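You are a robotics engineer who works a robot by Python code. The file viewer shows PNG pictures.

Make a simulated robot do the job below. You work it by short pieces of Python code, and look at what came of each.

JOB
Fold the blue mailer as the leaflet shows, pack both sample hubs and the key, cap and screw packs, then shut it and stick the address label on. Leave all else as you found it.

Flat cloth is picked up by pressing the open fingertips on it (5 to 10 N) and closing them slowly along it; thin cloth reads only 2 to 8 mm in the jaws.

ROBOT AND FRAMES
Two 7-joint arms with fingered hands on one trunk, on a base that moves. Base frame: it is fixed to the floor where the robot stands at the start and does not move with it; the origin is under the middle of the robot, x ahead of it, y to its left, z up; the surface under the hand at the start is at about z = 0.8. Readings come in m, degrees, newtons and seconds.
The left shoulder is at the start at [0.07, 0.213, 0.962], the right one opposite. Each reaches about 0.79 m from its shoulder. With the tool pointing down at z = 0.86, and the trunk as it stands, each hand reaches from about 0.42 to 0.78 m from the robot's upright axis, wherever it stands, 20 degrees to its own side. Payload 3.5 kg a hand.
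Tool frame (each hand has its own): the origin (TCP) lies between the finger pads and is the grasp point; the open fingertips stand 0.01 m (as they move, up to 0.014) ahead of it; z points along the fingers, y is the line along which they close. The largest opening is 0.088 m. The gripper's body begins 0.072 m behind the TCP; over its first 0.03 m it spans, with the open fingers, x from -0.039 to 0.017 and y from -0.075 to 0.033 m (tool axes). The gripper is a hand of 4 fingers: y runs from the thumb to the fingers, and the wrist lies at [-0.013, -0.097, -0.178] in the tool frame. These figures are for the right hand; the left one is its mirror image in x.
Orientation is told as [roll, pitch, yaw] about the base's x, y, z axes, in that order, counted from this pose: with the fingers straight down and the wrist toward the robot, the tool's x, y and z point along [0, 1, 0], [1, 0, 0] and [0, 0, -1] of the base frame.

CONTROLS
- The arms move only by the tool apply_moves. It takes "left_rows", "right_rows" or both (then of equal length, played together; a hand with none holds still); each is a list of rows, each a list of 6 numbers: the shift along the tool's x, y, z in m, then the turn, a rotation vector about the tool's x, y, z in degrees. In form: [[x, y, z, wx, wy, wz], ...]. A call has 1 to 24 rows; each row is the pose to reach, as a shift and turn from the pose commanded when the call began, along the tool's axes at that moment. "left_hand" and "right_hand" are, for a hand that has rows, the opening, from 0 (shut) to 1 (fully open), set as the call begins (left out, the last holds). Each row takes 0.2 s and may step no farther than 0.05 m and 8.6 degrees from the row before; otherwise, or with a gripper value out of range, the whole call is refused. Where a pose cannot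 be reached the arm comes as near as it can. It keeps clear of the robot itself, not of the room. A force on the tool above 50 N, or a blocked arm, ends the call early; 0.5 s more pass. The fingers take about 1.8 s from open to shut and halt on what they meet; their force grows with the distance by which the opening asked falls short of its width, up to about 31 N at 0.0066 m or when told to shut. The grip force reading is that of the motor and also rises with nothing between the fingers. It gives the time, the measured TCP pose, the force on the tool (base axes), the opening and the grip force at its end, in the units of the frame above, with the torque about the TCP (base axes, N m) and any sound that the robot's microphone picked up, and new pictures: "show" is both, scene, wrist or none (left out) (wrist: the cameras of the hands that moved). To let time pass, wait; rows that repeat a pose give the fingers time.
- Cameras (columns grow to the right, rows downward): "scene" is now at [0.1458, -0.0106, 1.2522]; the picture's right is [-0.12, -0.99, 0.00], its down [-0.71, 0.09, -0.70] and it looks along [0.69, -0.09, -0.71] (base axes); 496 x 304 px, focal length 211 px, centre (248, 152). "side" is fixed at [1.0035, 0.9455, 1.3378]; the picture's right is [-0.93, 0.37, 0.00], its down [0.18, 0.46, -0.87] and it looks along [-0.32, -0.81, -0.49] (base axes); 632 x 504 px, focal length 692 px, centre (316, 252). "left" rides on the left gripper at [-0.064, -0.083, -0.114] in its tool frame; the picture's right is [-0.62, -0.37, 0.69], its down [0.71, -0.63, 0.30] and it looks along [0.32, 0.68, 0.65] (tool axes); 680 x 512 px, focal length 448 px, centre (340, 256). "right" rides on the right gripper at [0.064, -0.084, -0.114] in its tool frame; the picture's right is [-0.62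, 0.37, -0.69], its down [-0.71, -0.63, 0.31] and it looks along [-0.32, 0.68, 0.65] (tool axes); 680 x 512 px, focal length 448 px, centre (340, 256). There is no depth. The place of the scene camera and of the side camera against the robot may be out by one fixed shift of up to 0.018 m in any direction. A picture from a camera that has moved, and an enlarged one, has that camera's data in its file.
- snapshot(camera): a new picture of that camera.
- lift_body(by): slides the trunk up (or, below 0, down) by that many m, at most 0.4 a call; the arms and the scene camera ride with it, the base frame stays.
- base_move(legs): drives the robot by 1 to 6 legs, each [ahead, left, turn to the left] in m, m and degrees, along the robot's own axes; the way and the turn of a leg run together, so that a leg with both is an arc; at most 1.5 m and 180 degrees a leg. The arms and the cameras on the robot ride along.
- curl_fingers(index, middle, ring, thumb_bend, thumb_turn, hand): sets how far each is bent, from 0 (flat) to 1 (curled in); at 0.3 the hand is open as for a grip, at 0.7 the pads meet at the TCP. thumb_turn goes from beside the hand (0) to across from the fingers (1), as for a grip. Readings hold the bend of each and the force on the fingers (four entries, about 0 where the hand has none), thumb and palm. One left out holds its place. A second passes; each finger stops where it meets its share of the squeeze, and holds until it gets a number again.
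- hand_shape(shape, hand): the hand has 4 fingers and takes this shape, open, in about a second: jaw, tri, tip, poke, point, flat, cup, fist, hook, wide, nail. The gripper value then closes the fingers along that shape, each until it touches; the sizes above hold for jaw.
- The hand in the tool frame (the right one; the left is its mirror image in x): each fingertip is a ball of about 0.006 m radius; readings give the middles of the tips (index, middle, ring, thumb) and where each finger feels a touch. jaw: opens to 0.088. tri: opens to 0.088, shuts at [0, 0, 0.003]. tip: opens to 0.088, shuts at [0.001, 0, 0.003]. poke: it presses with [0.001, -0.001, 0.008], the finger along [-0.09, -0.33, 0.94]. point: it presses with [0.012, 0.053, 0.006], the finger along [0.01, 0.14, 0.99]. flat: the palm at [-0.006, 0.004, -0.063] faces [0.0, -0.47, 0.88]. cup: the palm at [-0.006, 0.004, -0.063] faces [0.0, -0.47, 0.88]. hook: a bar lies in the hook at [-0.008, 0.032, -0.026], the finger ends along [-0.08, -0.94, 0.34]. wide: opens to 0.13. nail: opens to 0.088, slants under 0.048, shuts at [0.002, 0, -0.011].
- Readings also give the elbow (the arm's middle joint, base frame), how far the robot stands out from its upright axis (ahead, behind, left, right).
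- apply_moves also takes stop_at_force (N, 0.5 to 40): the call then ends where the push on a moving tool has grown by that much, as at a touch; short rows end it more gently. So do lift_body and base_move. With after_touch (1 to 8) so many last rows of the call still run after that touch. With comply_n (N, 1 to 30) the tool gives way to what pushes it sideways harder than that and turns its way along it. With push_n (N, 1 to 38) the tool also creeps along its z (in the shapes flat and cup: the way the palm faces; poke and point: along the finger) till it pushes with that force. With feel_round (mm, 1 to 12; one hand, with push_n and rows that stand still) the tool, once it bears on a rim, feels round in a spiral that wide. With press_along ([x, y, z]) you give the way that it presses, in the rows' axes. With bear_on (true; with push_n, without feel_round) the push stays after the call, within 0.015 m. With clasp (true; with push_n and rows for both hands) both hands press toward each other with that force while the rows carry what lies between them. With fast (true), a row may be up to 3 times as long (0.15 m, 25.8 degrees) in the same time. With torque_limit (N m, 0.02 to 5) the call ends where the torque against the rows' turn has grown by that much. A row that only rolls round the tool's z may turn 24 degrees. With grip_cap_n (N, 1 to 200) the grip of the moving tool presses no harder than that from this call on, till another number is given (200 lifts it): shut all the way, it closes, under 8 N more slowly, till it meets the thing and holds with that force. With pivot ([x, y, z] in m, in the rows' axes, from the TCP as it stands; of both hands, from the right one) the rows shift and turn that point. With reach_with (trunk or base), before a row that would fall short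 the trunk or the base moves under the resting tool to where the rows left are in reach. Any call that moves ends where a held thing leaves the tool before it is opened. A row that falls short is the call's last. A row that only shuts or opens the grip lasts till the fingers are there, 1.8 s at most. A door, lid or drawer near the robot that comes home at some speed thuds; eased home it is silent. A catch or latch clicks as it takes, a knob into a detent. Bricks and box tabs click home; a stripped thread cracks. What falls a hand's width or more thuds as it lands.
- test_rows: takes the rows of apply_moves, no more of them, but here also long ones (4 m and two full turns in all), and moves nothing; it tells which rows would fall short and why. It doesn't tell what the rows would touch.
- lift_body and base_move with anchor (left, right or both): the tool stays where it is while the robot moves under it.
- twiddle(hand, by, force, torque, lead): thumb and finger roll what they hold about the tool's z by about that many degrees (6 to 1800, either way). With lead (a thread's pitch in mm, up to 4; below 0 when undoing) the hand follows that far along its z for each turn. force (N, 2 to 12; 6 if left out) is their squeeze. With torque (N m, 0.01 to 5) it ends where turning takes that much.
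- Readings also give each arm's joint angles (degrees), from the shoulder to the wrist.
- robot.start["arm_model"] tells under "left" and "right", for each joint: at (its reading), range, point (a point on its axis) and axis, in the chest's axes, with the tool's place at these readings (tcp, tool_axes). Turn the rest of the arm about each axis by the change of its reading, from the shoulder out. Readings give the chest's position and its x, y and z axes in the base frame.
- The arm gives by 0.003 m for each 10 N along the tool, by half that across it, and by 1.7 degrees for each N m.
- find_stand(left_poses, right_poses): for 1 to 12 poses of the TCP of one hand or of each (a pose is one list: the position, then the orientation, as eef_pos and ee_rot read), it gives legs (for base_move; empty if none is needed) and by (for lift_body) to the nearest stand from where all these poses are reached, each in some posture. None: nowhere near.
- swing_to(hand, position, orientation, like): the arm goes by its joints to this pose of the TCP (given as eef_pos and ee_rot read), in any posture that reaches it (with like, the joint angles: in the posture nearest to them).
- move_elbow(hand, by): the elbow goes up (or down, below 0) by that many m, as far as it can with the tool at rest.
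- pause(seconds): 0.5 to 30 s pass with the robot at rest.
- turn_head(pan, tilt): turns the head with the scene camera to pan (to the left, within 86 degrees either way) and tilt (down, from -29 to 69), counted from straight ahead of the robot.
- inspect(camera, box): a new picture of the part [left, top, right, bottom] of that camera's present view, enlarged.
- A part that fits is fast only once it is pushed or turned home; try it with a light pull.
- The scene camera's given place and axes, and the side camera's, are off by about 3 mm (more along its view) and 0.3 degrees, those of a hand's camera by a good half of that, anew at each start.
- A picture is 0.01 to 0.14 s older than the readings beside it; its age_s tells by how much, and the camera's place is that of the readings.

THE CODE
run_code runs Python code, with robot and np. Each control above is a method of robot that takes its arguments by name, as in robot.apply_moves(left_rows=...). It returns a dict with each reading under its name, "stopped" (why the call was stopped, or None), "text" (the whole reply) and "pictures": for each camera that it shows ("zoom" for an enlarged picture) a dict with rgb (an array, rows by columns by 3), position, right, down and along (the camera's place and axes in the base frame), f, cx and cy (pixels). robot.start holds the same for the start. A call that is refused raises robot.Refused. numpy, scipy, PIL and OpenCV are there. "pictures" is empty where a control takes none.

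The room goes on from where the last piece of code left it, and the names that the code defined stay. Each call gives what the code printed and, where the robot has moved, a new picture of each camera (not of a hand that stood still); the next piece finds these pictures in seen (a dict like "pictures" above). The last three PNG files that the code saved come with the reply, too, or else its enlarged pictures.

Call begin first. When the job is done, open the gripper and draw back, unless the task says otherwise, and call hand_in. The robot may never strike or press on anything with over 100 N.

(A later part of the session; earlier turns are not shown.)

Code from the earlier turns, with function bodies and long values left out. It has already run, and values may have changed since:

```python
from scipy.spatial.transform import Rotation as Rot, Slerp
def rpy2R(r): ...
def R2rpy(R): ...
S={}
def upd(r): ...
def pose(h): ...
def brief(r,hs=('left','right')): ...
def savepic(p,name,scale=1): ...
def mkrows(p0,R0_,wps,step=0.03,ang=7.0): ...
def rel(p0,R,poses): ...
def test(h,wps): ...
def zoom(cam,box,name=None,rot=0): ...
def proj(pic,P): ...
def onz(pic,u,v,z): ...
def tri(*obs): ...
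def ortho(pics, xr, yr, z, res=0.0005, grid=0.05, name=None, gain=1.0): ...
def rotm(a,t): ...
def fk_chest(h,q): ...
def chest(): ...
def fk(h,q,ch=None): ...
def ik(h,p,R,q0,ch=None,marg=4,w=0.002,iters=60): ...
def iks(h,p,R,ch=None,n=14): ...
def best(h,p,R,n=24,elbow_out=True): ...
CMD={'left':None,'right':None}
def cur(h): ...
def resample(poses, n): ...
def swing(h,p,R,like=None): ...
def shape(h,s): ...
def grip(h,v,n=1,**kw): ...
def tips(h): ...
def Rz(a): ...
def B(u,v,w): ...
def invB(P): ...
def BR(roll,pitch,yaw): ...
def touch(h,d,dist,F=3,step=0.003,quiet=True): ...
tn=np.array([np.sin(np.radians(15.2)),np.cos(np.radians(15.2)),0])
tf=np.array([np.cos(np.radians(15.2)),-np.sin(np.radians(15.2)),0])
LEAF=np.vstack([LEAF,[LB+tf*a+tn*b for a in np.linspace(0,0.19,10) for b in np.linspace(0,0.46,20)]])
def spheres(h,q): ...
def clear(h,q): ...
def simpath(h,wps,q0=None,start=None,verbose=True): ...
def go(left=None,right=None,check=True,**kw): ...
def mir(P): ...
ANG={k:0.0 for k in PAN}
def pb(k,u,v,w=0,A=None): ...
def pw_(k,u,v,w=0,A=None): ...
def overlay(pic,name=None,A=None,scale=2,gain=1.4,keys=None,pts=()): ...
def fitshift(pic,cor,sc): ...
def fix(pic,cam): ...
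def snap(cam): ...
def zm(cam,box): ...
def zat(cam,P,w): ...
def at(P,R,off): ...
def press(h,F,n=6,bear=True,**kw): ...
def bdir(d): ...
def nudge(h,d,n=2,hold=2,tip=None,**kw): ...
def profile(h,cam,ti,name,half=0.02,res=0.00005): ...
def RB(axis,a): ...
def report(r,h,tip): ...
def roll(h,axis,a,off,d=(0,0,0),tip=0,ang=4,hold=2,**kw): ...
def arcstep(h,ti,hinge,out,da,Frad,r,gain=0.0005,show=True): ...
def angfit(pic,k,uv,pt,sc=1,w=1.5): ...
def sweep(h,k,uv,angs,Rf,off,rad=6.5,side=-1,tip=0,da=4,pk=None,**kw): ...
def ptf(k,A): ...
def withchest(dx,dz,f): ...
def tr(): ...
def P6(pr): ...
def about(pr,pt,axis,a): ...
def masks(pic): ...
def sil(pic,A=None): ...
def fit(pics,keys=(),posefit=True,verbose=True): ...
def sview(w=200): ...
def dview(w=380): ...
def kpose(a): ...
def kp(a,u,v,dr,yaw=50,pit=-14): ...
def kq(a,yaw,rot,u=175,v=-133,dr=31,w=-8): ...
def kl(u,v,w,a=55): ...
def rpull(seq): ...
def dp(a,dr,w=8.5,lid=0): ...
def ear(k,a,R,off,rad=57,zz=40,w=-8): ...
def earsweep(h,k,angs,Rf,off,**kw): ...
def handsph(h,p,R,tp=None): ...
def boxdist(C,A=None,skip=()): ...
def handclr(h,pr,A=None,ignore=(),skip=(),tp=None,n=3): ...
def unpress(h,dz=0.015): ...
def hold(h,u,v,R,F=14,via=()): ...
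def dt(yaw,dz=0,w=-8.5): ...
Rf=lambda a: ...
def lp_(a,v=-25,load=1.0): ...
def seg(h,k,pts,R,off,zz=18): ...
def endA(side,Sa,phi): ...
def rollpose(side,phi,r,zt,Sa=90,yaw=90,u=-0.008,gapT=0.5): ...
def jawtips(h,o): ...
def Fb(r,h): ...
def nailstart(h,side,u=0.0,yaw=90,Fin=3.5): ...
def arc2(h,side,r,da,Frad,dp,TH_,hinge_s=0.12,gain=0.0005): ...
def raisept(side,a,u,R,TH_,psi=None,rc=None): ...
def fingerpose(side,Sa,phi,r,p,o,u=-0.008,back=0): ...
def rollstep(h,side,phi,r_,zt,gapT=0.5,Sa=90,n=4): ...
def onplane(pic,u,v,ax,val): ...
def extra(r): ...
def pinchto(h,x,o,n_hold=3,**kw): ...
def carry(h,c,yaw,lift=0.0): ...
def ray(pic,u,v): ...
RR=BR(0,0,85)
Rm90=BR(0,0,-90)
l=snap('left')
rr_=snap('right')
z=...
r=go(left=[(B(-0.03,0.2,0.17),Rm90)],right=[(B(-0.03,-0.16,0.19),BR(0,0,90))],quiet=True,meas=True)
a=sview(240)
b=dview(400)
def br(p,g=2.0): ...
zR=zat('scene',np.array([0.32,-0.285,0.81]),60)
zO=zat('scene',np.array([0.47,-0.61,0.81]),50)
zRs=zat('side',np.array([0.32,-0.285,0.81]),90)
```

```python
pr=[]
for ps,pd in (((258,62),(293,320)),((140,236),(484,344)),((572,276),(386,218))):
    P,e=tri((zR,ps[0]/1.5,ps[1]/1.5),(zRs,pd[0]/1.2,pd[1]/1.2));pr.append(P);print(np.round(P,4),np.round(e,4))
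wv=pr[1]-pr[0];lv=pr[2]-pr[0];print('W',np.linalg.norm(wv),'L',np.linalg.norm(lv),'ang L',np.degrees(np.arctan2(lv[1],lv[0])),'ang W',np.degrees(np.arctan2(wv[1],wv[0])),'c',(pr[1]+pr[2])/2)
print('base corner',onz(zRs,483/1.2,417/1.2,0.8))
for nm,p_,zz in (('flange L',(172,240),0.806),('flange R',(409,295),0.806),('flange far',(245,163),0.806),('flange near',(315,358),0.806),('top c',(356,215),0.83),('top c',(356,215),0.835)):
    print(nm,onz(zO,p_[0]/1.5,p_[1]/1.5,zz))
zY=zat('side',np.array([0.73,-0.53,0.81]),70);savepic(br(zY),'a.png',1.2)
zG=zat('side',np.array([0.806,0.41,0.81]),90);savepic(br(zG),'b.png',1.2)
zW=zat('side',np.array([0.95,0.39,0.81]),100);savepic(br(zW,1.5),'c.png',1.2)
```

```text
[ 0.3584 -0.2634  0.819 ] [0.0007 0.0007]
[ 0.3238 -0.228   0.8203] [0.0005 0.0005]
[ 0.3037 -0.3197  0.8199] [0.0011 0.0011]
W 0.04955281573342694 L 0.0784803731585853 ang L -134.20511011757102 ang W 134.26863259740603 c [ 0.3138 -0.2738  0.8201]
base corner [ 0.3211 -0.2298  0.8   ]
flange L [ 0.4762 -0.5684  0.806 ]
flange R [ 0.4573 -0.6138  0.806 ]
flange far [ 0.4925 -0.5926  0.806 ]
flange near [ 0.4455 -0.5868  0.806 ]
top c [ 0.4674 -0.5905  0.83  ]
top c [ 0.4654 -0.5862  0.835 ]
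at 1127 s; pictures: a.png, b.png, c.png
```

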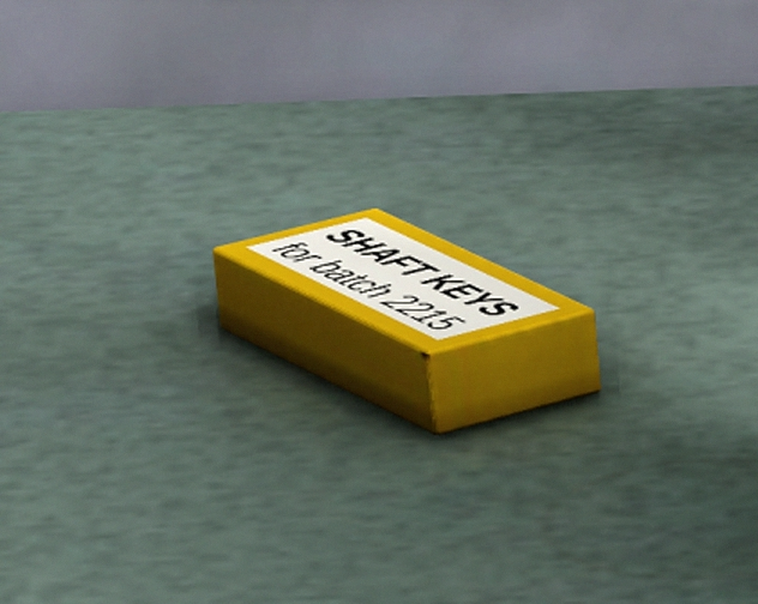

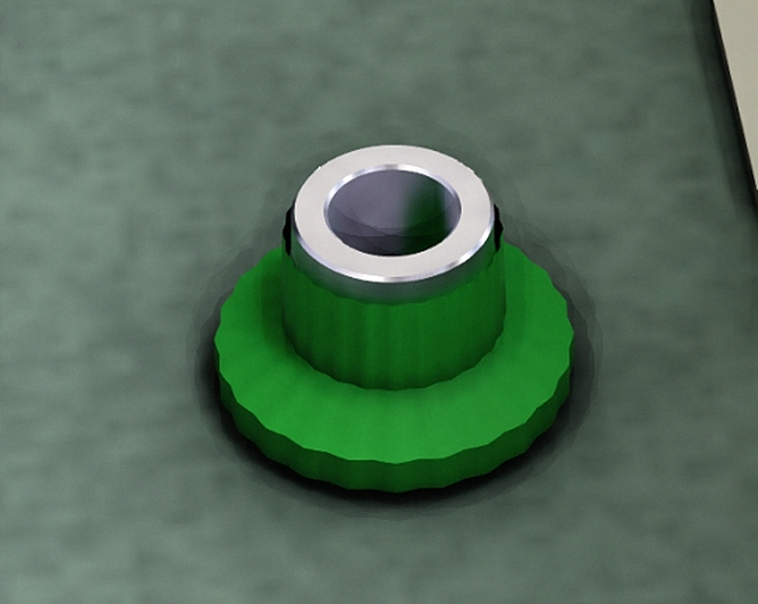

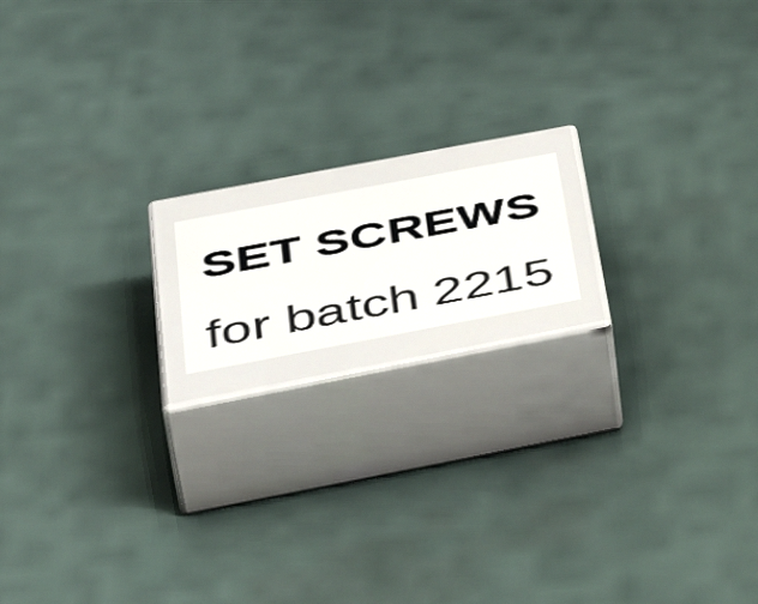

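```python
def packfrom(pic,sc,bot,top,others):
    Pb=onz(pic,bot[0]/sc,bot[1]/sc,0.8);o,d=ray(pic,top[0]/sc,top[1]/sc)
    t=((Pb-o)[:2]@d[:2])/(d[:2]@d[:2]);H=(o+t*d)[2]
    C=[onz(pic,p[0]/sc,p[1]/sc,H) for p in [top]+others]
    e1=C[1]-C[0];e2=C[3]-C[0];c=np.mean(C,0)
    print('H %.4f'%(H-0.8),'c',np.round(c,4),'e1 %.4f @%.1f'%(np.linalg.norm(e1),np.degrees(np.arctan2(e1[1],e1[0]))),'e2 %.4f @%.1f'%(np.linalg.norm(e2),np.degrees(np.arctan2(e2[1],e2[0]))));return c
cY=packfrom(zY,1.2,(438,434),(428,353),[(214,248),(377,208),(594,308)])
cW=packfrom(zW,1.2,(182,516),(166,412),[(149,203),(575,125),(611,324)])
for zz in (0.805,0.806):
    a_=onz(zG,216/1.2,343/1.2,zz);b_=onz(zG,574/1.2,340/1.2,zz);print('flange',np.linalg.norm(a_-b_),(a_+b_)/2)
for zz in (0.826,0.83):
    a_=onz(zG,294/1.2,212/1.2,zz);b_=onz(zG,494/1.2,210/1.2,zz);print('top',np.linalg.norm(a_-b_),(a_+b_)/2)
a_=onz(zG,282/1.2,315/1.2,0.806);b_=onz(zG,507/1.2,315/1.2,0.806);print('boss',np.linalg.norm(a_-b_),(a_+b_)/2)
```

```text
H 0.0172 c [ 0.7257 -0.5288  0.8172] e1 0.0843 @-70.8 e2 0.0401 @-159.3
H 0.0191 c [0.9497 0.3916 0.8191] e1 0.0417 @-95.6 e2 0.0595 @174.6
flange 0.046957230255567764 [0.805 0.412 0.805]
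flange 0.04686836569126016 [0.8054 0.4131 0.806 ]
top 0.02592205924457275 [0.8045 0.4107 0.826 ]
top 0.025717712594499318 [0.806 0.415 0.83 ]
boss 0.029630430984263947 [0.8037 0.4083 0.806 ]
at 1127 s; pictures: none, as the robot has not moved
```

```python
def W(x,y,z,yaw,pitch=0,roll=0): return (np.array([x,y,z]),rpy2R([roll,pitch,yaw]))
print(S['chest position'],S['trunk travel left (down, up)'],S['stands out'],S['robot x, y, heading'])
start=[(B(-0.06,-0.2,0.19),BR(0,0,45))]
for nm,ws in (('yellow',[W(0.6,-0.52,0.97,20),W(0.7257,-0.5288,0.90,20),W(0.7257,-0.5288,0.812,20)]),
              ('red135',[W(0.38,-0.36,0.97,110),W(0.3138,-0.2738,0.9,135),W(0.3138,-0.2738,0.812,135)]),
              ('red-45',[W(0.42,-0.36,0.97,0),W(0.3138,-0.2738,0.9,-45),W(0.3138,-0.2738,0.812,-45)]),
              ('hub0',[W(0.4675,-0.5905,0.92,0),W(0.4675,-0.5905,0.818,0)]),
              ('hub-30',[W(0.4675,-0.5905,0.92,-30),W(0.4675,-0.5905,0.818,-30)]),
              ('place',[(B(0.03,-0.053,0.15),BR(0,0,0)),(B(0.03,-0.053,0.015),BR(0,0,0))]),
              ('place2',[(B(0.026,0.045,0.15),BR(0,0,0)),(B(0.026,0.045,0.015),BR(0,0,0))])):
    print(nm,end=' ');simpath('right',start+ws);print('    ',test('right',start+ws).split('\n')[0])
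```

```text
[0.1016, -0.09, 1.154] [-0.718, 0.122] [0.47, 0.265, 0.392, 0.546] [0.0979, -0.0922, 3.3]
yellow right sim err 0.000 jointmargin 4 {'rwall': 0.019, 'bwall': 0.121, 'leaf': 0.583, 'table': 0.057} [ 87.  52.  55.  46.  20. -30. -90.]
     every row is in reach
red135 right sim err 0.010 jointmargin 1 {'rwall': 0.019, 'bwall': 0.312, 'leaf': 0.483, 'table': 0.057} [  76.   67.   78.  136.   63.  -13. -159.]
     right hand would fall short: row 3 (row 3: joint 4 at its end (1 is at the shoulder); short by 0.012 m and 2.0 degrees; another posture of the arm reaches the last pose; with reach_with the robot looks for a place from which the rows are in reach)
red-45 right sim err 0.121 jointmargin 1 {'rwall': 0.012, 'bwall': 0.312, 'leaf': 0.336, 'table': 0.033} [ 93. -22.  40. 143.  83.  13. 122.]
     right hand would fall short: row 2, 3, 4 (row 2: joint 4 at its end (1 is at the shoulder); short by 0.058 m and 19.0 degrees; the last pose is in reach with the trunk moved by 0.1 m; with reach_with the robot looks for a place from which the rows are in reach)
hub0 right sim err 0.000 jointmargin 3 {'rwall': 0.011, 'bwall': 0.312, 'leaf': 0.583, 'table': 0.063} [ 138.  124.   50.  103.   60.   13. -112.]
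     every row is in reach
hub-30 right sim err 0.000 jointmargin 2 {'rwall': 0.011, 'bwall': 0.312, 'leaf': 0.583, 'table': 0.063} [135. 123.  46. 114.  56.  36. -79.]
     every row is in reach
place right sim err 0.000 jointmargin 4 {'rwall': 0.019, 'bwall': 0.312, 'leaf': 0.44, 'table': 0.06} [103.  59.  47. 118.  31.  35. -50.]
     every row is in reach
place2 right sim err 0.000 jointmargin 4 {'rwall': 0.019, 'bwall': 0.312, 'leaf': 0.349, 'table': 0.06} [102.  37.  50. 120.  44.  42. -22.]
     every row is in reach
at 1127 s; pictures: scene, side
```

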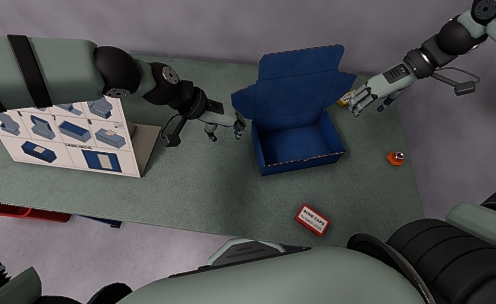

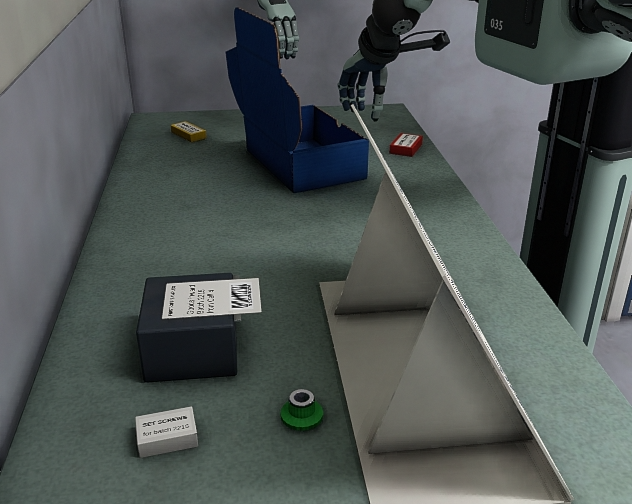

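```python
print(S['right_joint angles'],S['right_elbow'],clear('right',S['right_joint angles']))
print(S['left_joint angles'],S['left_elbow'],clear('left',S['left_joint angles']))
print(LEAF.shape,LEAF.min(0),LEAF.max(0))
```

```text
[129.1, 68.7, 55.3, 87.8, 80.7, -48.5, -159.5] [0.3082, -0.5578, 1.2214] {'rwall': np.float64(0.07895429895946482), 'bwall': np.float64(0.30686563328613564), 'leaf': np.float64(0.5750623997614981), 'table': np.float64(0.23792236396168656)}
[124.8, 26.1, 53.4, 114.2, 20.4, -19.5, -82.1] [0.3828, 0.2481, 1.2951] {'rwall': np.float64(0.6251197438138265), 'bwall': np.float64(0.453297613891258), 'leaf': np.float64(0.1794494531059531), 'table': np.float64(0.21670612648423318)}
(760, 3) [0.5027 0.1599 0.8   ] [0.8067 0.6536 1.0664]
at 1127 s; pictures: none, as the robot has not moved
```

```python
def spheres(h,q,ch=None):
    p,R,pts,_=fk(h,q,ch);sx=1 if h=='right' else -1;out=[]
    for a,b,rad in((pts[1],pts[3],0.052),(pts[3],pts[4],0.048),(pts[4],pts[6],0.04)):
        out+=[(a+(b-a)*t,rad) for t in np.linspace(0,1,7)]
    for loc,rad in(([-0.013,-0.07,-0.14],0.035),([-0.01,-0.035,-0.105],0.033),([-0.01,0.005,-0.075],0.03),([0.064,-0.084,-0.122],0.024),([0.03,-0.09,-0.15],0.02),([0,0,-0.03],0.02)):
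        out.append((p+R@(np.array(loc)*[sx,1,1]),rad))
    return out
def clear(h,q,ch=None):
    sp=spheres(h,q,ch);C=np.array([c for c,_ in sp]);r=np.array([x for _,x in sp])
    return {'rwall':(C@tn+0.59-r).min(),'bwall':(1.0-C@tf-r).min(),
       'leaf':(np.linalg.norm(C[:,None]-LEAF[None],axis=2).min(1)-r).min(),'table':np.where(C@tf>0.27,C[:,2]-0.80-r,1)[:-1].min()}
def chat(x,y,hd,z):
    c,C=chest();bx,by,bh=S['robot x, y, heading'];loc=Rz(-bh)@(c-np.array([bx,by,0]))
    c2=np.array([x,y,0])+Rz(hd)@loc;c2[2]=z;return c2,Rz(hd-bh)@C
def best(h,x,ch,n=20,k=3):
    s=iks(h,x[0],x[1],ch,n=n);o=[]
    for m,q,e in s:
        cl=clear(h,q,ch);o.append((min(m/200,cl['rwall'],cl['leaf'],cl['bwall'],cl['table']+0.05),m,cl,q))
    o.sort(key=lambda t:-t[0]);return o[:k]
bx,by,bh=S['robot x, y, heading']
P_={'yellow':W(0.7257,-0.5288,0.812,20),'red135':W(0.3138,-0.2738,0.812,135),'red-45':W(0.3138,-0.2738,0.812,-45),'hub0':W(0.4675,-0.5905,0.818,0),'hub30':W(0.4675,-0.5905,0.818,30),'hub-30':W(0.4675,-0.5905,0.818,-30),'place':(B(0.03,-0.053,0.015),BR(0,0,0)),'placeHi':(B(0.0,-0.053,0.13),BR(0,0,0))}
for z in (1.08,1.154,1.25):
    ch=chat(bx,by,bh,z);print('chest',z)
    for nm,x in P_.items():
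        o=best('right',x,ch,n=14,k=1)
        print('  ',nm,[(round(m),round(cl['rwall'],2),np.round(q).astype(int).tolist()) for s_,m,cl,q in o])
```

```text
chest 1.08
   yellow [(40, np.float64(0.14), [93, 56, 74, 48, 44, -24, -105])]
   red135 []
   red-45 []
   hub0 [(16, np.float64(0.04), [-11, 131, 122, 113, -21, -4, -66])]
   hub30 [(23, np.float64(0.01), [3, 120, 124, 101, -5, -32, -96])]
   hub-30 [(22, np.float64(0.1), [138, 27, -57, 122, -37, 21, -24])]
   place [(20, np.float64(0.1), [112, 63, 56, 124, 50, 29, -42])]
   placeHi [(9, np.float64(0.3), [161, -3, -22, 134, -22, 7, -16])]
chest 1.154
   yellow [(28, np.float64(0.12), [88, 35, -18, 30, -50, -19, -16])]
   red135 [(8, np.float64(0.09), [77, 67, 77, 136, 62, -14, -159])]
   red-45 []
   hub0 [(10, np.float64(0.04), [160, 62, -52, 107, -21, 1, -72])]
   hub30 [(29, np.float64(0.01), [15, 105, 118, 95, 7, -27, -108])]
   hub-30 [(29, np.float64(0.09), [123, 34, -48, 115, -39, 30, -23])]
   place [(26, np.float64(0.13), [107, 57, 42, 118, 29, 35, -49])]
   placeHi [(11, np.float64(0.1), [132, 63, 43, 133, 53, 24, -33])]
chest 1.25
   yellow []
   red135 [(22, np.float64(0.29), [96, -1, -19, 121, -42, -8, -147])]
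   red-45 [(4, np.float64(0.16), [43, 46, 58, 135, -3, 111, -30])]
   hub0 [(21, np.float64(0.07), [35, 3, -100, 90, -49, 94, 51])]
   hub30 [(8, np.float64(0.05), [34, 9, -93, 81, 0, 107, 68])]
   hub-30 [(31, np.float64(0.1), [75, 9, -60, 100, -53, 55, 20])]
   place [(38, np.float64(0.3), [103, 18, -1, 106, -12, 37, -27])]
   placeHi [(17, np.float64(0.3), [123, -1, -21, 127, -30, 37, -20])]
at 1127 s; pictures: none, as the robot has not moved
```

```python
r=upd(robot.lift_body(by=-0.04,anchor='both'));CMD['left']=CMD['right']=None;print(S['chest position'],S['right_joint angles'],clear('right',S['right_joint angles']))
def boxclr(h,wps,start=None,tp=None,ignore=(),skip=()):
    p,R=start or cur(h);o=[]
    for x in mkrows(p,R,wps,0.01,5): o.append(handclr(h,x,tp=tp,ignore=ignore,skip=skip,n=1)[0])
    return min(o)
toY=[W(0.58,-0.52,0.94,85),W(0.68,-0.55,0.90,55),W(0.7257,-0.5288,0.87,20)]
me,wo,q=simpath('right',toY+[W(0.7257,-0.5288,0.811,20)]);print(boxclr('right',toY))
back=[W(0.7257,-0.5288,0.88,20),W(0.66,-0.525,0.905,20),W(0.585,-0.50,0.905,15),(B(0.0,-0.10,0.105),BR(0,0,0)),(B(0.025,-0.05,0.10),BR(0,0,0)),(B(0.028,-0.05,0.014),BR(0,0,0))]
simpath('right',back,q0=q,start=W(0.7257,-0.5288,0.811,20));print(boxclr('right',back,start=W(0.7257,-0.5288,0.811,20),tp=jawtips('right',0.45),skip=('base',),ignore=()))
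for x in back[-3:]: print(handclr('right',x,tp=jawtips('right',0.58),skip=('base',)))
```

```text
[0.1035, -0.0902, 1.1163] [137.0, 65.3, 50.3, 85.7, 84.0, -52.9, -160.6] {'rwall': np.float64(0.08651889502479565), 'bwall': np.float64(0.3049455702110016), 'leaf': np.float64(0.5750083590335429), 'table': np.float64(0.23728733056733534)}
right sim err 0.004 jointmargin 1 {'rwall': 0.102, 'bwall': 0.118, 'leaf': 0.585, 'table': 0.056} [  79.   39.  133.    3.   65.    3. -158.]
(45, 'DR', 'f2')
right sim err 0.188 jointmargin 1 {'rwall': 0.093, 'bwall': 0.118, 'leaf': 0.443, 'table': 0.025} [  83.   18.  114.    3.   83.    7. -116.]
(4, 'table', 't1')
[(12, 'PR', 't1'), (14, 'IR', 't1'), (16, 'SR', 't2')]
[(13, 'lid', 'f2'), (23, 'K', 't1'), (36, 'DR', 'f2')]
[(4, 'table', 't1'), (6, 'K', 'f2'), (14, 'lid', 'f1')]
at 1128 s; pictures: scene, side
```

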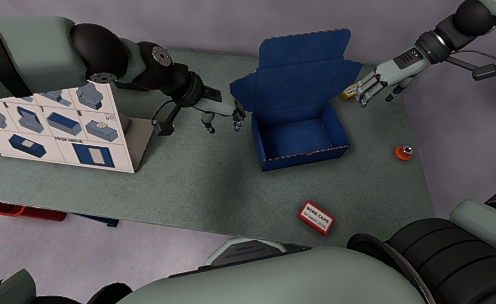

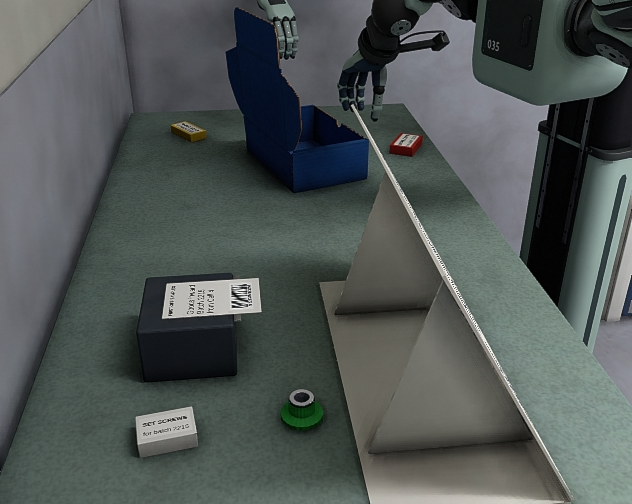

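```python
toY=[W(0.57,-0.50,0.93,75),W(0.62,-0.52,0.91,40),W(0.69,-0.53,0.88,20),W(0.7257,-0.5288,0.855,20)]
me,wo,q=simpath('right',toY+[W(0.7257,-0.5288,0.811,20)]);print(boxclr('right',toY))
back=[W(0.7257,-0.5288,0.87,20),W(0.66,-0.525,0.91,20),W(0.585,-0.50,0.915,15),(B(0.0,-0.10,0.115),BR(0,0,0)),(B(0.022,-0.05,0.11),BR(0,0,0)),(B(0.026,-0.05,0.014),BR(0,0,0))]
simpath('right',back,q0=q,start=W(0.7257,-0.5288,0.811,20))
for x in toY:
    r=go(right=[x],quiet=True,step=0.025);print(S['right_joint angles'],round(clear('right',S['right_joint angles'])['rwall'],3))
r=grip('right',0.68,n=3)
CMD['right']=None
pic=snap('right')
def rectpts(c,ang,L,Wd,z): return [np.r_[np.array(c[:2])+(Rz(ang)@np.array([a*L/2,b*Wd/2,0]))[:2],z] for a,b in((1,1),(1,-1),(-1,-1),(-1,1))]
overlay(pic,'a.png',scale=1.3,gain=1.8,keys=[],pts=rectpts(cY,110,0.0843,0.040,0.8172));print(pose('right'))
```

```text
right sim err 0.000 jointmargin 2 {'rwall': 0.064, 'bwall': 0.121, 'leaf': 0.59, 'table': 0.056} [ 92.  55.  62.  50.  31. -27. -96.]
(37, 'DR', 'f1')
right sim err 0.000 jointmargin 14 {'rwall': 0.029, 'bwall': 0.121, 'leaf': 0.439, 'table': 0.059} [103.  63.  58. 123.  44.  34. -46.]
[135.7, 67.6, 35.5, 74.9, 64.8, -51.9, -150.1] 0.077
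[130.3, 75.6, 44.7, 79.9, 51.5, -29.1, -114.1] 0.056
[116.3, 65.8, 47.2, 70.6, 37.1, -20.7, -91.3] 0.092
[106.3, 57.4, 47.8, 57.6, 29.5, -26.8, -88.4] 0.127
(array([ 0.7219, -0.5389,  0.8561]), array([[-0.388 ,  0.9217, -0.0021],
       [ 0.9217,  0.388 , -0.0045],
       [-0.0033, -0.0037, -1.    ]]))
at 1134 s; pictures: scene, right, side, a.png
```

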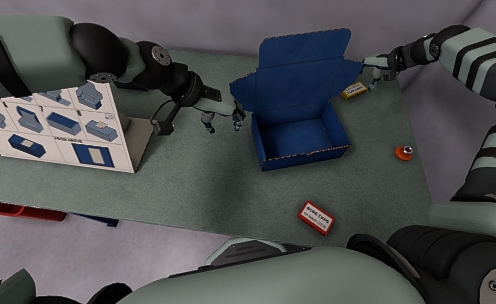

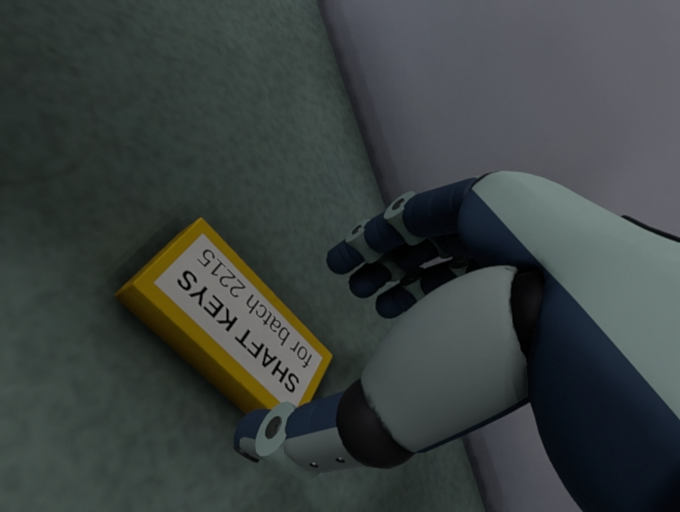

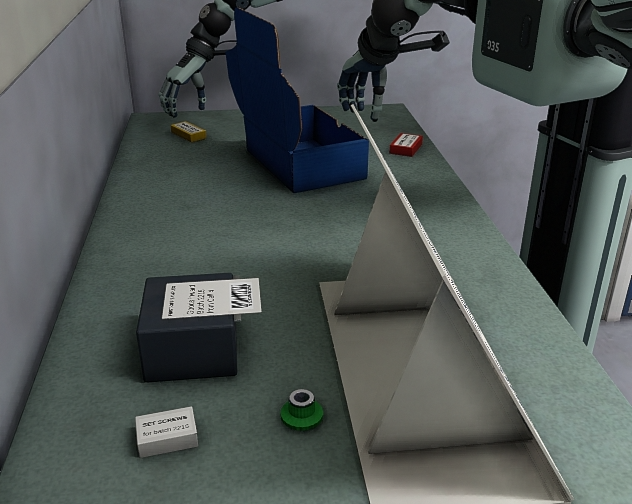

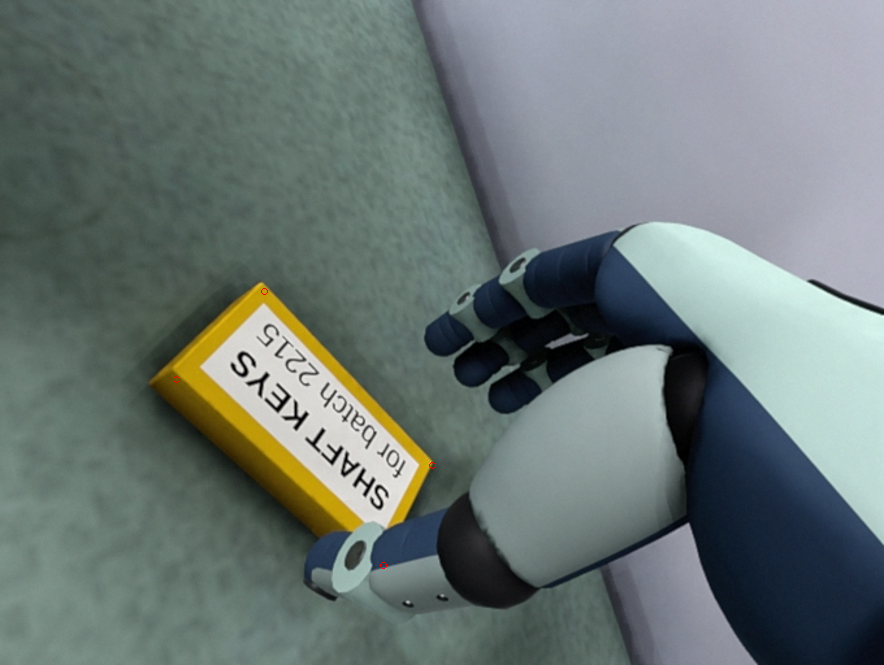

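```python
def goto(h,x,tol=0.0012,step=0.02,**kw):
    r=go(**{h:[x]},quiet=True,step=step,meas=True,hold=1,**kw)
    for i in range(2):
        if r['stopped']: break
        p,R=pose(h);e=np.linalg.norm(p-x[0]);ea=np.degrees(np.linalg.norm(Rot.from_matrix(R.T@x[1]).as_rotvec()))
        if e<tol and ea<0.6: break
        r=go(**{h:[x]},quiet=True,step=step,meas=True,hold=1,check=False)
    return r
r=goto('right',W(0.7255,-0.5275,0.84,20));print(pose('right')[0],S['right_ee_rot'])
r=go(right=[W(0.7255,-0.5275,0.8122,20)],quiet=True,step=0.008,hold=1,stop_at_force=4);report(r,'right',None)
r=grip('right',0.0,n=2,grip_cap_n=12);report(r,'right',None);print(S['right_finger_gap'],pose('right')[0])
r=go(right=[W(0.7255,-0.5275,0.86,20)],quiet=True,step=0.012,hold=2,meas=True);report(r,'right',None);print(S['right_finger_gap'])
```

```text
[ 0.7246 -0.5295  0.8394] [0.0, 0.1, 20.1]
r tip [ 190.3 -254.     8.3  123.9 -281.3    8.6] F [-0.1  0.1  0.4] [0.0, 0.0, 0.1, 0.0, 0.0, 0.0] 
r tip [ 177.3 -258.6   10.8  133.1 -277.6   10.5] F [-0.   0.2  0. ] [6.7, 3.3, 1.9, 0.0, 11.8, 0.0] 
0.0331 [ 0.7249 -0.5299  0.8139]
r tip [ 178.1 -254.7   55.6  135.1 -274.9   56.1] F [-0.4  0.4 -0.3] [6.6, 3.7, 1.8, 0.0, 12.1, 0.0] 
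0.0321
at 1141 s; pictures: scene, right, side
```

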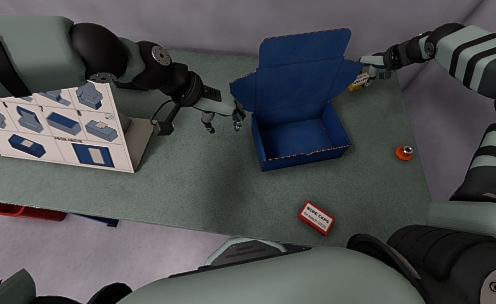

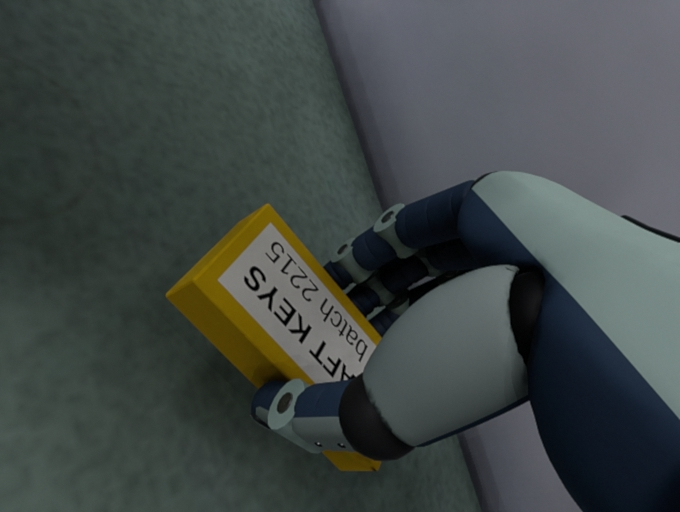

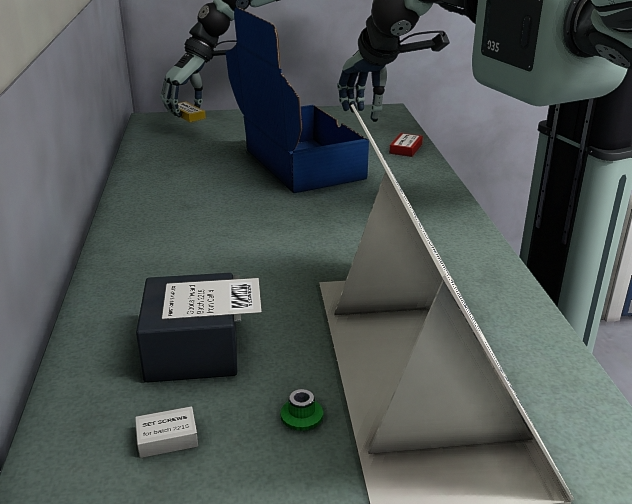

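```python
def st(h): 
    c=clear(h,S[h+'_joint angles']);print(h[0],np.round(pose(h)[0],3),S[h+'_ee_rot'],'q',np.round(S[h+'_joint angles']),{k:round(float(v),3) for k,v in c.items()},'gap',S[h+'_finger_gap'])
r=go(right=[W(0.69,-0.527,0.895,20)],quiet=True,step=0.02,meas=True);st('right')
r=upd(robot.move_elbow(hand='right',by=-0.07));CMD['right']=None;st('right');print(extra(r))
back=[W(0.64,-0.525,0.915,20),W(0.585,-0.50,0.92,15),(B(0.0,-0.10,0.12),BR(0,0,0)),(B(0.02,-0.05,0.11),BR(0,0,0))]
simpath('right',back)
for x in back:
    r=go(right=[x],quiet=True,step=0.02,meas=True);st('right')
    if r['stopped']: break
```

```text
r [ 0.689 -0.525  0.894] [-0.2, -0.2, 20.0] q [118.  65.  48.  72.  39. -20. -90.] {'rwall': 0.092, 'bwall': 0.159, 'leaf': 0.602, 'table': 0.14} gap 0.0321
r [ 0.69  -0.525  0.894] [-0.1, -0.1, 20.0] q [  80.   66.  111.   64.   65.   -4. -110.] {'rwall': 0.096, 'bwall': 0.16, 'leaf': 0.6, 'table': 0.141} gap 0.0321
[]
right sim err 0.000 jointmargin 1 {'rwall': 0.03, 'bwall': 0.181, 'leaf': 0.441, 'table': 0.15} [ 80.  65. 114. 128.  83.  26. -37.]
r [ 0.639 -0.523  0.916] [-0.2, -0.2, 20.0] q [  80.   78.  113.   82.   66.   -4. -102.] {'rwall': 0.057, 'bwall': 0.208, 'leaf': 0.601, 'table': 0.162} gap 0.0321
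r [ 0.587 -0.497  0.92 ] [0.2, 0.5, 15.0] q [ 78.  88. 112. 103.  64.   1. -86.] {'rwall': 0.03, 'bwall': 0.265, 'leaf': 0.601, 'table': 0.167} gap 0.032
r [ 0.562 -0.372  0.918] [-0.3, 0.0, 4.1] q [ 81.  76. 112. 129.  78.  22. -43.] {'rwall': 0.062, 'bwall': 0.325, 'leaf': 0.489, 'table': 0.165} gap 0.0322
r [ 0.576 -0.318  0.912] [0.4, -0.2, 4.2] q [ 95.  65.  96. 128.  78.  25. -31.] {'rwall': 0.099, 'bwall': 0.326, 'leaf': 0.437, 'table': 0.156} gap 0.0322
at 1151 s; pictures: scene, right, side
```

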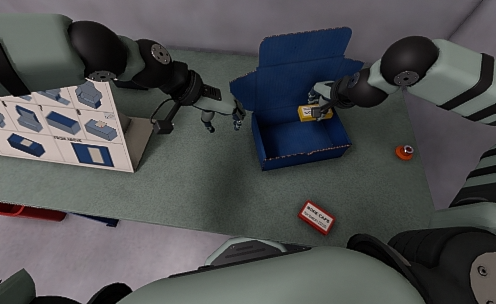

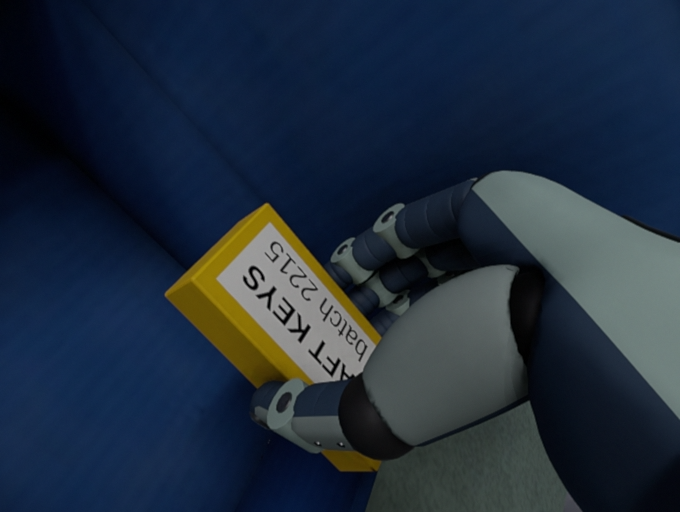

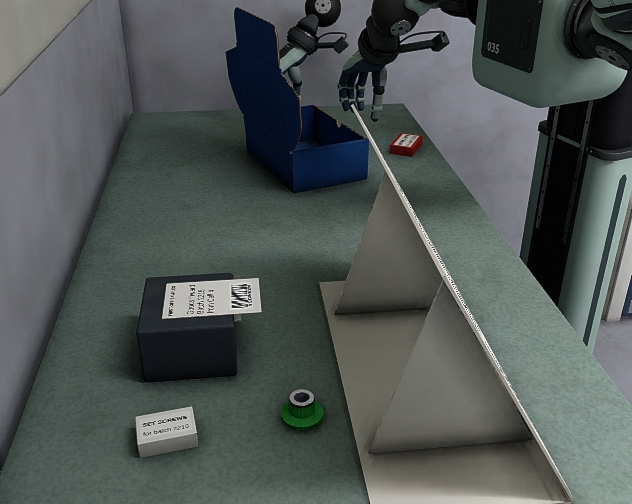

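```python
def place(h,u,v,R,zt,o,top=0.11):
    r=goto(h,(B(u,v,0.085),R));r=go(**{h:[(B(u,v,zt+0.008),R)]},quiet=True,step=0.012,hold=1)
    r=touch(h,[0,0,-1],0.014,F=1.5,step=0.002);print('touch z',round(invB(pose(h)[0])[2],4),r['stopped'])
    r=grip(h,o,n=3,grip_cap_n=200);report(r,h,None)
    p,R2=pose(h);r=go(**{h:[(np.r_[p[:2],0.8+top],R2)]},quiet=True,step=0.015,meas=True);report(r,h,None)
place('right',0.026,-0.05,BR(0,0,0),0.017,0.54)
r=go(right=[(B(-0.02,-0.05,0.13),BR(0,0,0))],quiet=True);st('right')
```

```text
touch z 0.0163 stopped in row 6 (right hand): the force on the tool changed by as much as was asked; the commanded pose now lies on the row's line, as far along as the tool got
r tip [ 53.1 -43.9  12.8  -6.9 -51.8  12.5] F [-0.4 -0.1 -0. ] [0.0, 0.0, 0.0, 0.0, 0.1, 0.0] 
r tip [ 52.8 -43.4 106.1  -7.2 -51.4 105.7] F [ 0.3  1.1 -0.4] [0.1, 0.0, 0.0, 0.0, 0.0, 0.1] 
r [ 0.532 -0.32   0.929] [-0.1, -0.1, 4.2] q [113.  68.  80. 139.  78.  21. -22.] {'rwall': 0.086, 'bwall': 0.366, 'leaf': 0.453, 'table': 0.174} gap 0.0482
at 1160 s; pictures: scene, right, side
```

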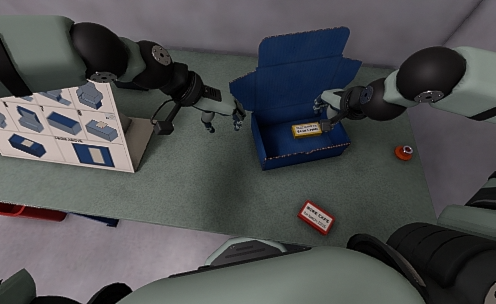

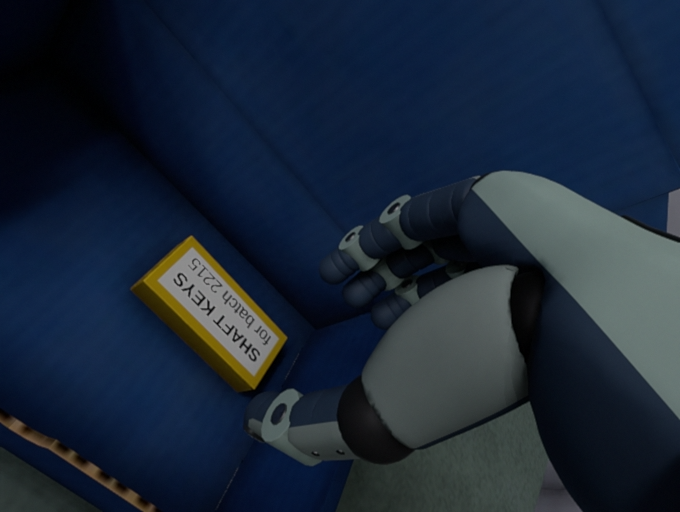

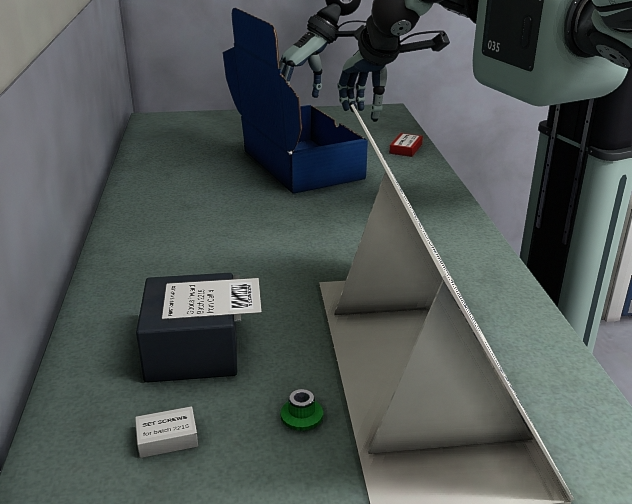

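```python
a=sview(240);b=dview(400);fit([a,b],['K','lid'],posefit=True)
P_={'red-45':W(0.3138,-0.2738,0.812,-45),'red135':W(0.3138,-0.2738,0.812,135),'hub-30':W(0.4675,-0.5905,0.818,-30),'hub-45':W(0.4675,-0.5905,0.818,-45),'place':(B(0.02,0.045,0.015),BR(0,0,0)),'placeHi':(B(0.0,0.045,0.12),BR(0,0,0))}
for bx,by,bh,z in ((-0.03,-0.05,-10,1.18),(-0.06,-0.03,-15,1.16),(-0.05,-0.02,-5,1.2)):
    ch=chat(bx,by,bh,z);print('base',bx,by,bh,z)
    for nm,x in P_.items():
        o=best('right',x,ch,n=14,k=2)
        print('  ',nm,[(round(m),round(float(cl['rwall']),2),np.round(q).astype(int).tolist()) for s_,m,cl,q in o])
```

```text
fit c [ 0.5519 -0.2709] yaw 4.82 {'K': 86.5, 'lid': 1.0} cost 2030
base -0.03 -0.05 -10 1.18
   red-45 [(10, 0.11, [17, 40, 124, 130, 3, 105, -87]), (9, 0.1, [41, 45, 91, 129, -31, 106, -97])]
   red135 [(4, 0.28, [100, -19, -37, 86, -75, -31, -113]), (4, 0.28, [100, -19, -38, 86, -76, -31, -113])]
   hub-30 [(25, 0.1, [93, 2, -54, 71, -37, 18, 32]), (34, 0.1, [101, 11, -36, 73, -27, 11, 16])]
   hub-45 [(21, 0.1, [94, -2, -50, 74, -25, 12, 46]), (24, 0.1, [98, 1, -43, 75, -21, 10, 40])]
   place [(25, 0.28, [102, 2, 27, 73, 13, 7, -26]), (34, 0.27, [95, 11, 45, 72, 24, 11, -41])]
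   placeHi [(40, 0.24, [111, 17, 48, 88, 34, 9, -35]), (30, 0.2, [92, 26, 83, 84, 54, 21, -54])]
base -0.06 -0.03 -15 1.16
   red-45 [(14, 0.28, [106, 3, 41, 121, 70, 32, 54]), (11, 0.27, [104, 6, 44, 120, 73, 33, 53])]
   red135 [(6, 0.2, [88, 20, 68, 69, 78, -42, 163]), (5, 0.2, [91, 20, 62, 72, 72, -46, 167])]
   hub-30 [(53, 0.1, [95, 38, 41, 55, 23, -3, -44]), (28, 0.1, [93, 5, -46, 53, -33, 3, 32])]
   hub-45 [(42, 0.1, [86, 39, 68, 52, 42, 13, -48]), (29, 0.1, [99, 6, -28, 58, -12, -5, 30])]
   place [(31, 0.27, [69, 8, 111, 47, 46, 28, -98]), (32, 0.27, [76, 9, 91, 48, 43, 17, -83])]
   placeHi [(37, 0.24, [99, 14, 71, 69, 47, 7, -56]), (37, 0.24, [99, 14, 72, 69, 47, 7, -56])]
base -0.05 -0.02 -5 1.2
   red-45 [(19, 0.31, [103, 4, 25, 125, 63, 39, 67]), (18, 0.31, [106, -3, 19, 126, 55, 37, 70])]
   red135 [(24, 0.28, [108, 15, 2, 91, -12, -49, -148]), (32, 0.29, [107, 10, -7, 90, -28, -48, -140])]
   hub-30 [(29, 0.1, [71, 6, -88, 56, -44, 36, 67]), (61, 0.1, [96, 53, 31, 63, 14, 1, -42])]
   hub-45 [(50, 0.1, [101, 27, -15, 66, -3, 3, 12]), (51, 0.1, [84, 57, 61, 62, 33, 15, -44])]
   place [(48, 0.26, [84, 25, 63, 68, 29, 14, -60]), (47, 0.26, [87, 24, 57, 68, 27, 13, -56])]
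   placeHi [(47, 0.23, [104, 30, 57, 86, 37, 12, -47]), (38, 0.29, [118, 15, 24, 88, 14, 5, -26])]
at 1160 s; pictures: 1234_zoom.png, 1236_zoom.png
```

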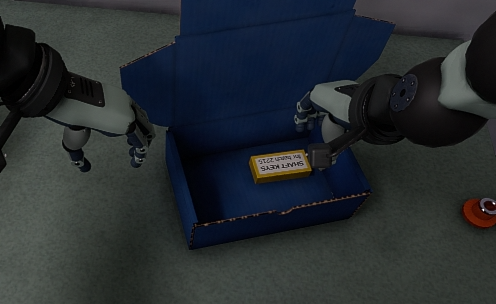

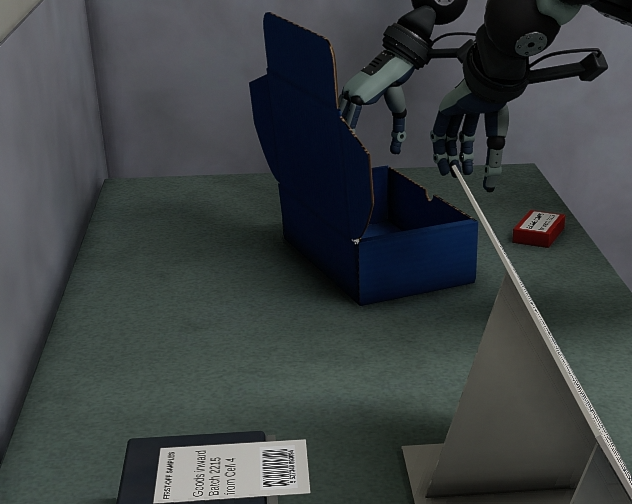

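```python
def drive(x,y,hd):
    bx,by,bh=S['robot x, y, heading'];d=Rz(-bh)@np.array([x-bx,y-by,0]);legs=[[float(d[0]),float(d[1]),0.0]]
    if abs(hd-bh)>0.5: legs.append([0.0,0.0,float(hd-bh)])
    r=upd(robot.base_move(legs=legs));CMD['left']=CMD['right']=None;print(S['robot x, y, heading'],S['chest position'],extra(r),r['stopped']);return r
r=upd(robot.lift_body(by=0.085));CMD['left']=CMD['right']=None
drive(-0.05,-0.02,-5);st('left');st('right')
r=go(left=[W(0.33,0.10,1.0,-60)],quiet=True,meas=True);st('left')
r=upd(robot.turn_head(pan=-25,tilt=50))
```

```text
[-0.0454, -0.0169, -5.1] [-0.0475, -0.0182, 1.1978] [] None
l [ 0.357 -0.054  1.055] [-0.2, -0.2, -94.4] q [129.  28.  56. 114.  22. -25. -79.] {'rwall': 0.598, 'bwall': 0.602, 'leaf': 0.302, 'table': 0.302} gap 0.0425
r [ 0.345 -0.309  1.013] [-0.1, 0.0, -4.0] q [116.  68.  78. 139.  78.  20. -22.] {'rwall': 0.073, 'bwall': 0.552, 'leaf': 0.537, 'table': 0.26} gap 0.0482
l [0.34 0.1  1.  ] [-0.1, 0.0, -60.0] q [138.  59.  40. 138.  34.   1. -71.] {'rwall': 0.729, 'bwall': 0.659, 'leaf': 0.25, 'table': 0.246} gap 0.0425
at 1167 s; pictures: scene, right, left, side
```

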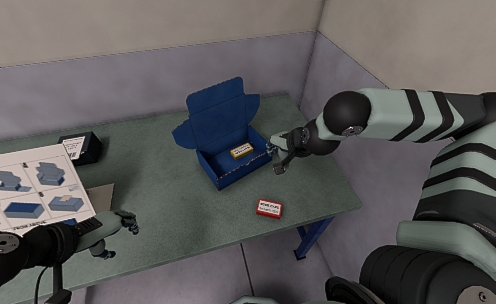

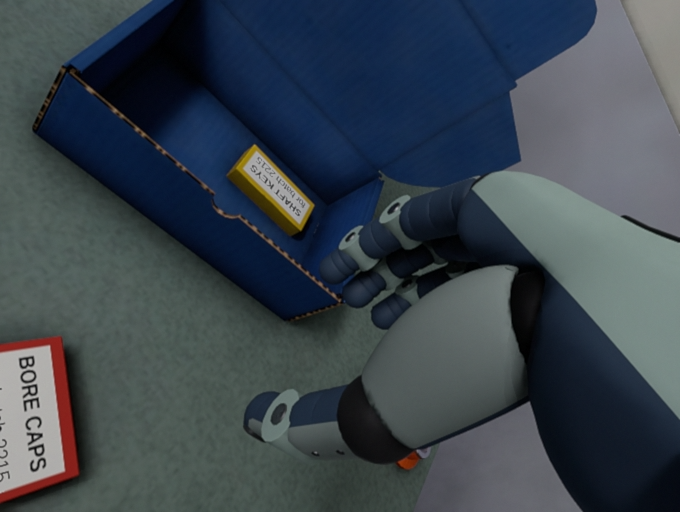

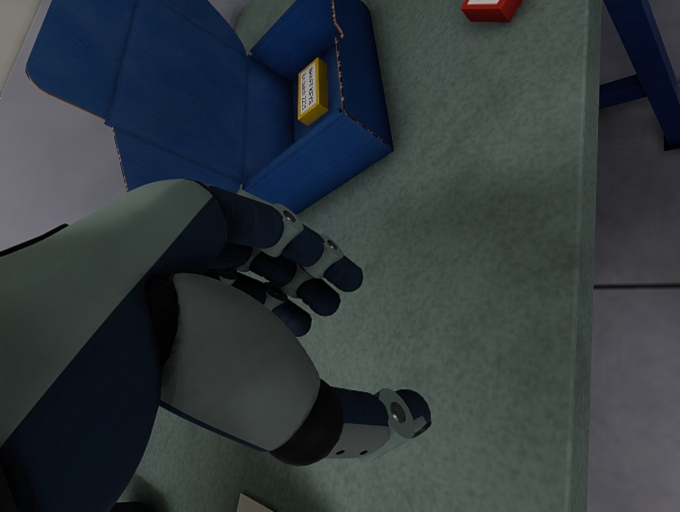

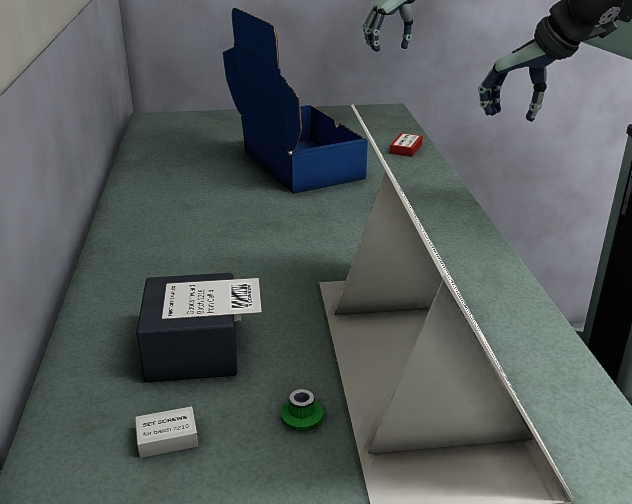

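```python
overlay(snap('right'),'b.png',scale=1.2,gain=1.8,pts=rectpts((0.3138,-0.2738),45.5,0.0785,0.0496,0.82))
w=[W(0.34,-0.29,0.93,-25),W(0.3138,-0.2738,0.865,-44.5)]
simpath('right',w+[W(0.3138,-0.2738,0.812,-44.5)]);print(test('right',w+[W(0.3138,-0.2738,0.812,-44.5)]))
r=go(right=w,quiet=True,meas=True,step=0.025);r=goto('right',w[-1]);st('right')
r=grip('right',0.82,n=3)
overlay(snap('right'),'a.png',scale=1.2,gain=1.8,keys=[],pts=rectpts((0.3138,-0.2738),45.5,0.0785,0.0496,0.82))
```

```text
right sim err 0.000 jointmargin 1 {'rwall': 0.086, 'bwall': 0.553, 'leaf': 0.425, 'table': 0.057} [ 96.  18.  40. 124.  79.  44.  61.]
every row is in reach
right fingertips at the last pose, as now bent (base frame): [[0.34, -0.29, 0.809], [0.33, -0.3, 0.809], [0.321, -0.31, 0.812], [0.293, -0.251, 0.809]]
r [ 0.312 -0.273  0.864] [-0.1, 0.2, -44.9] q [111.  12.  35. 133.  73.  33.  69.] {'rwall': 0.311, 'bwall': 0.598, 'leaf': 0.433, 'table': 0.111} gap 0.0482
at 1172 s; pictures: scene, right, side, b.png, a.png
```

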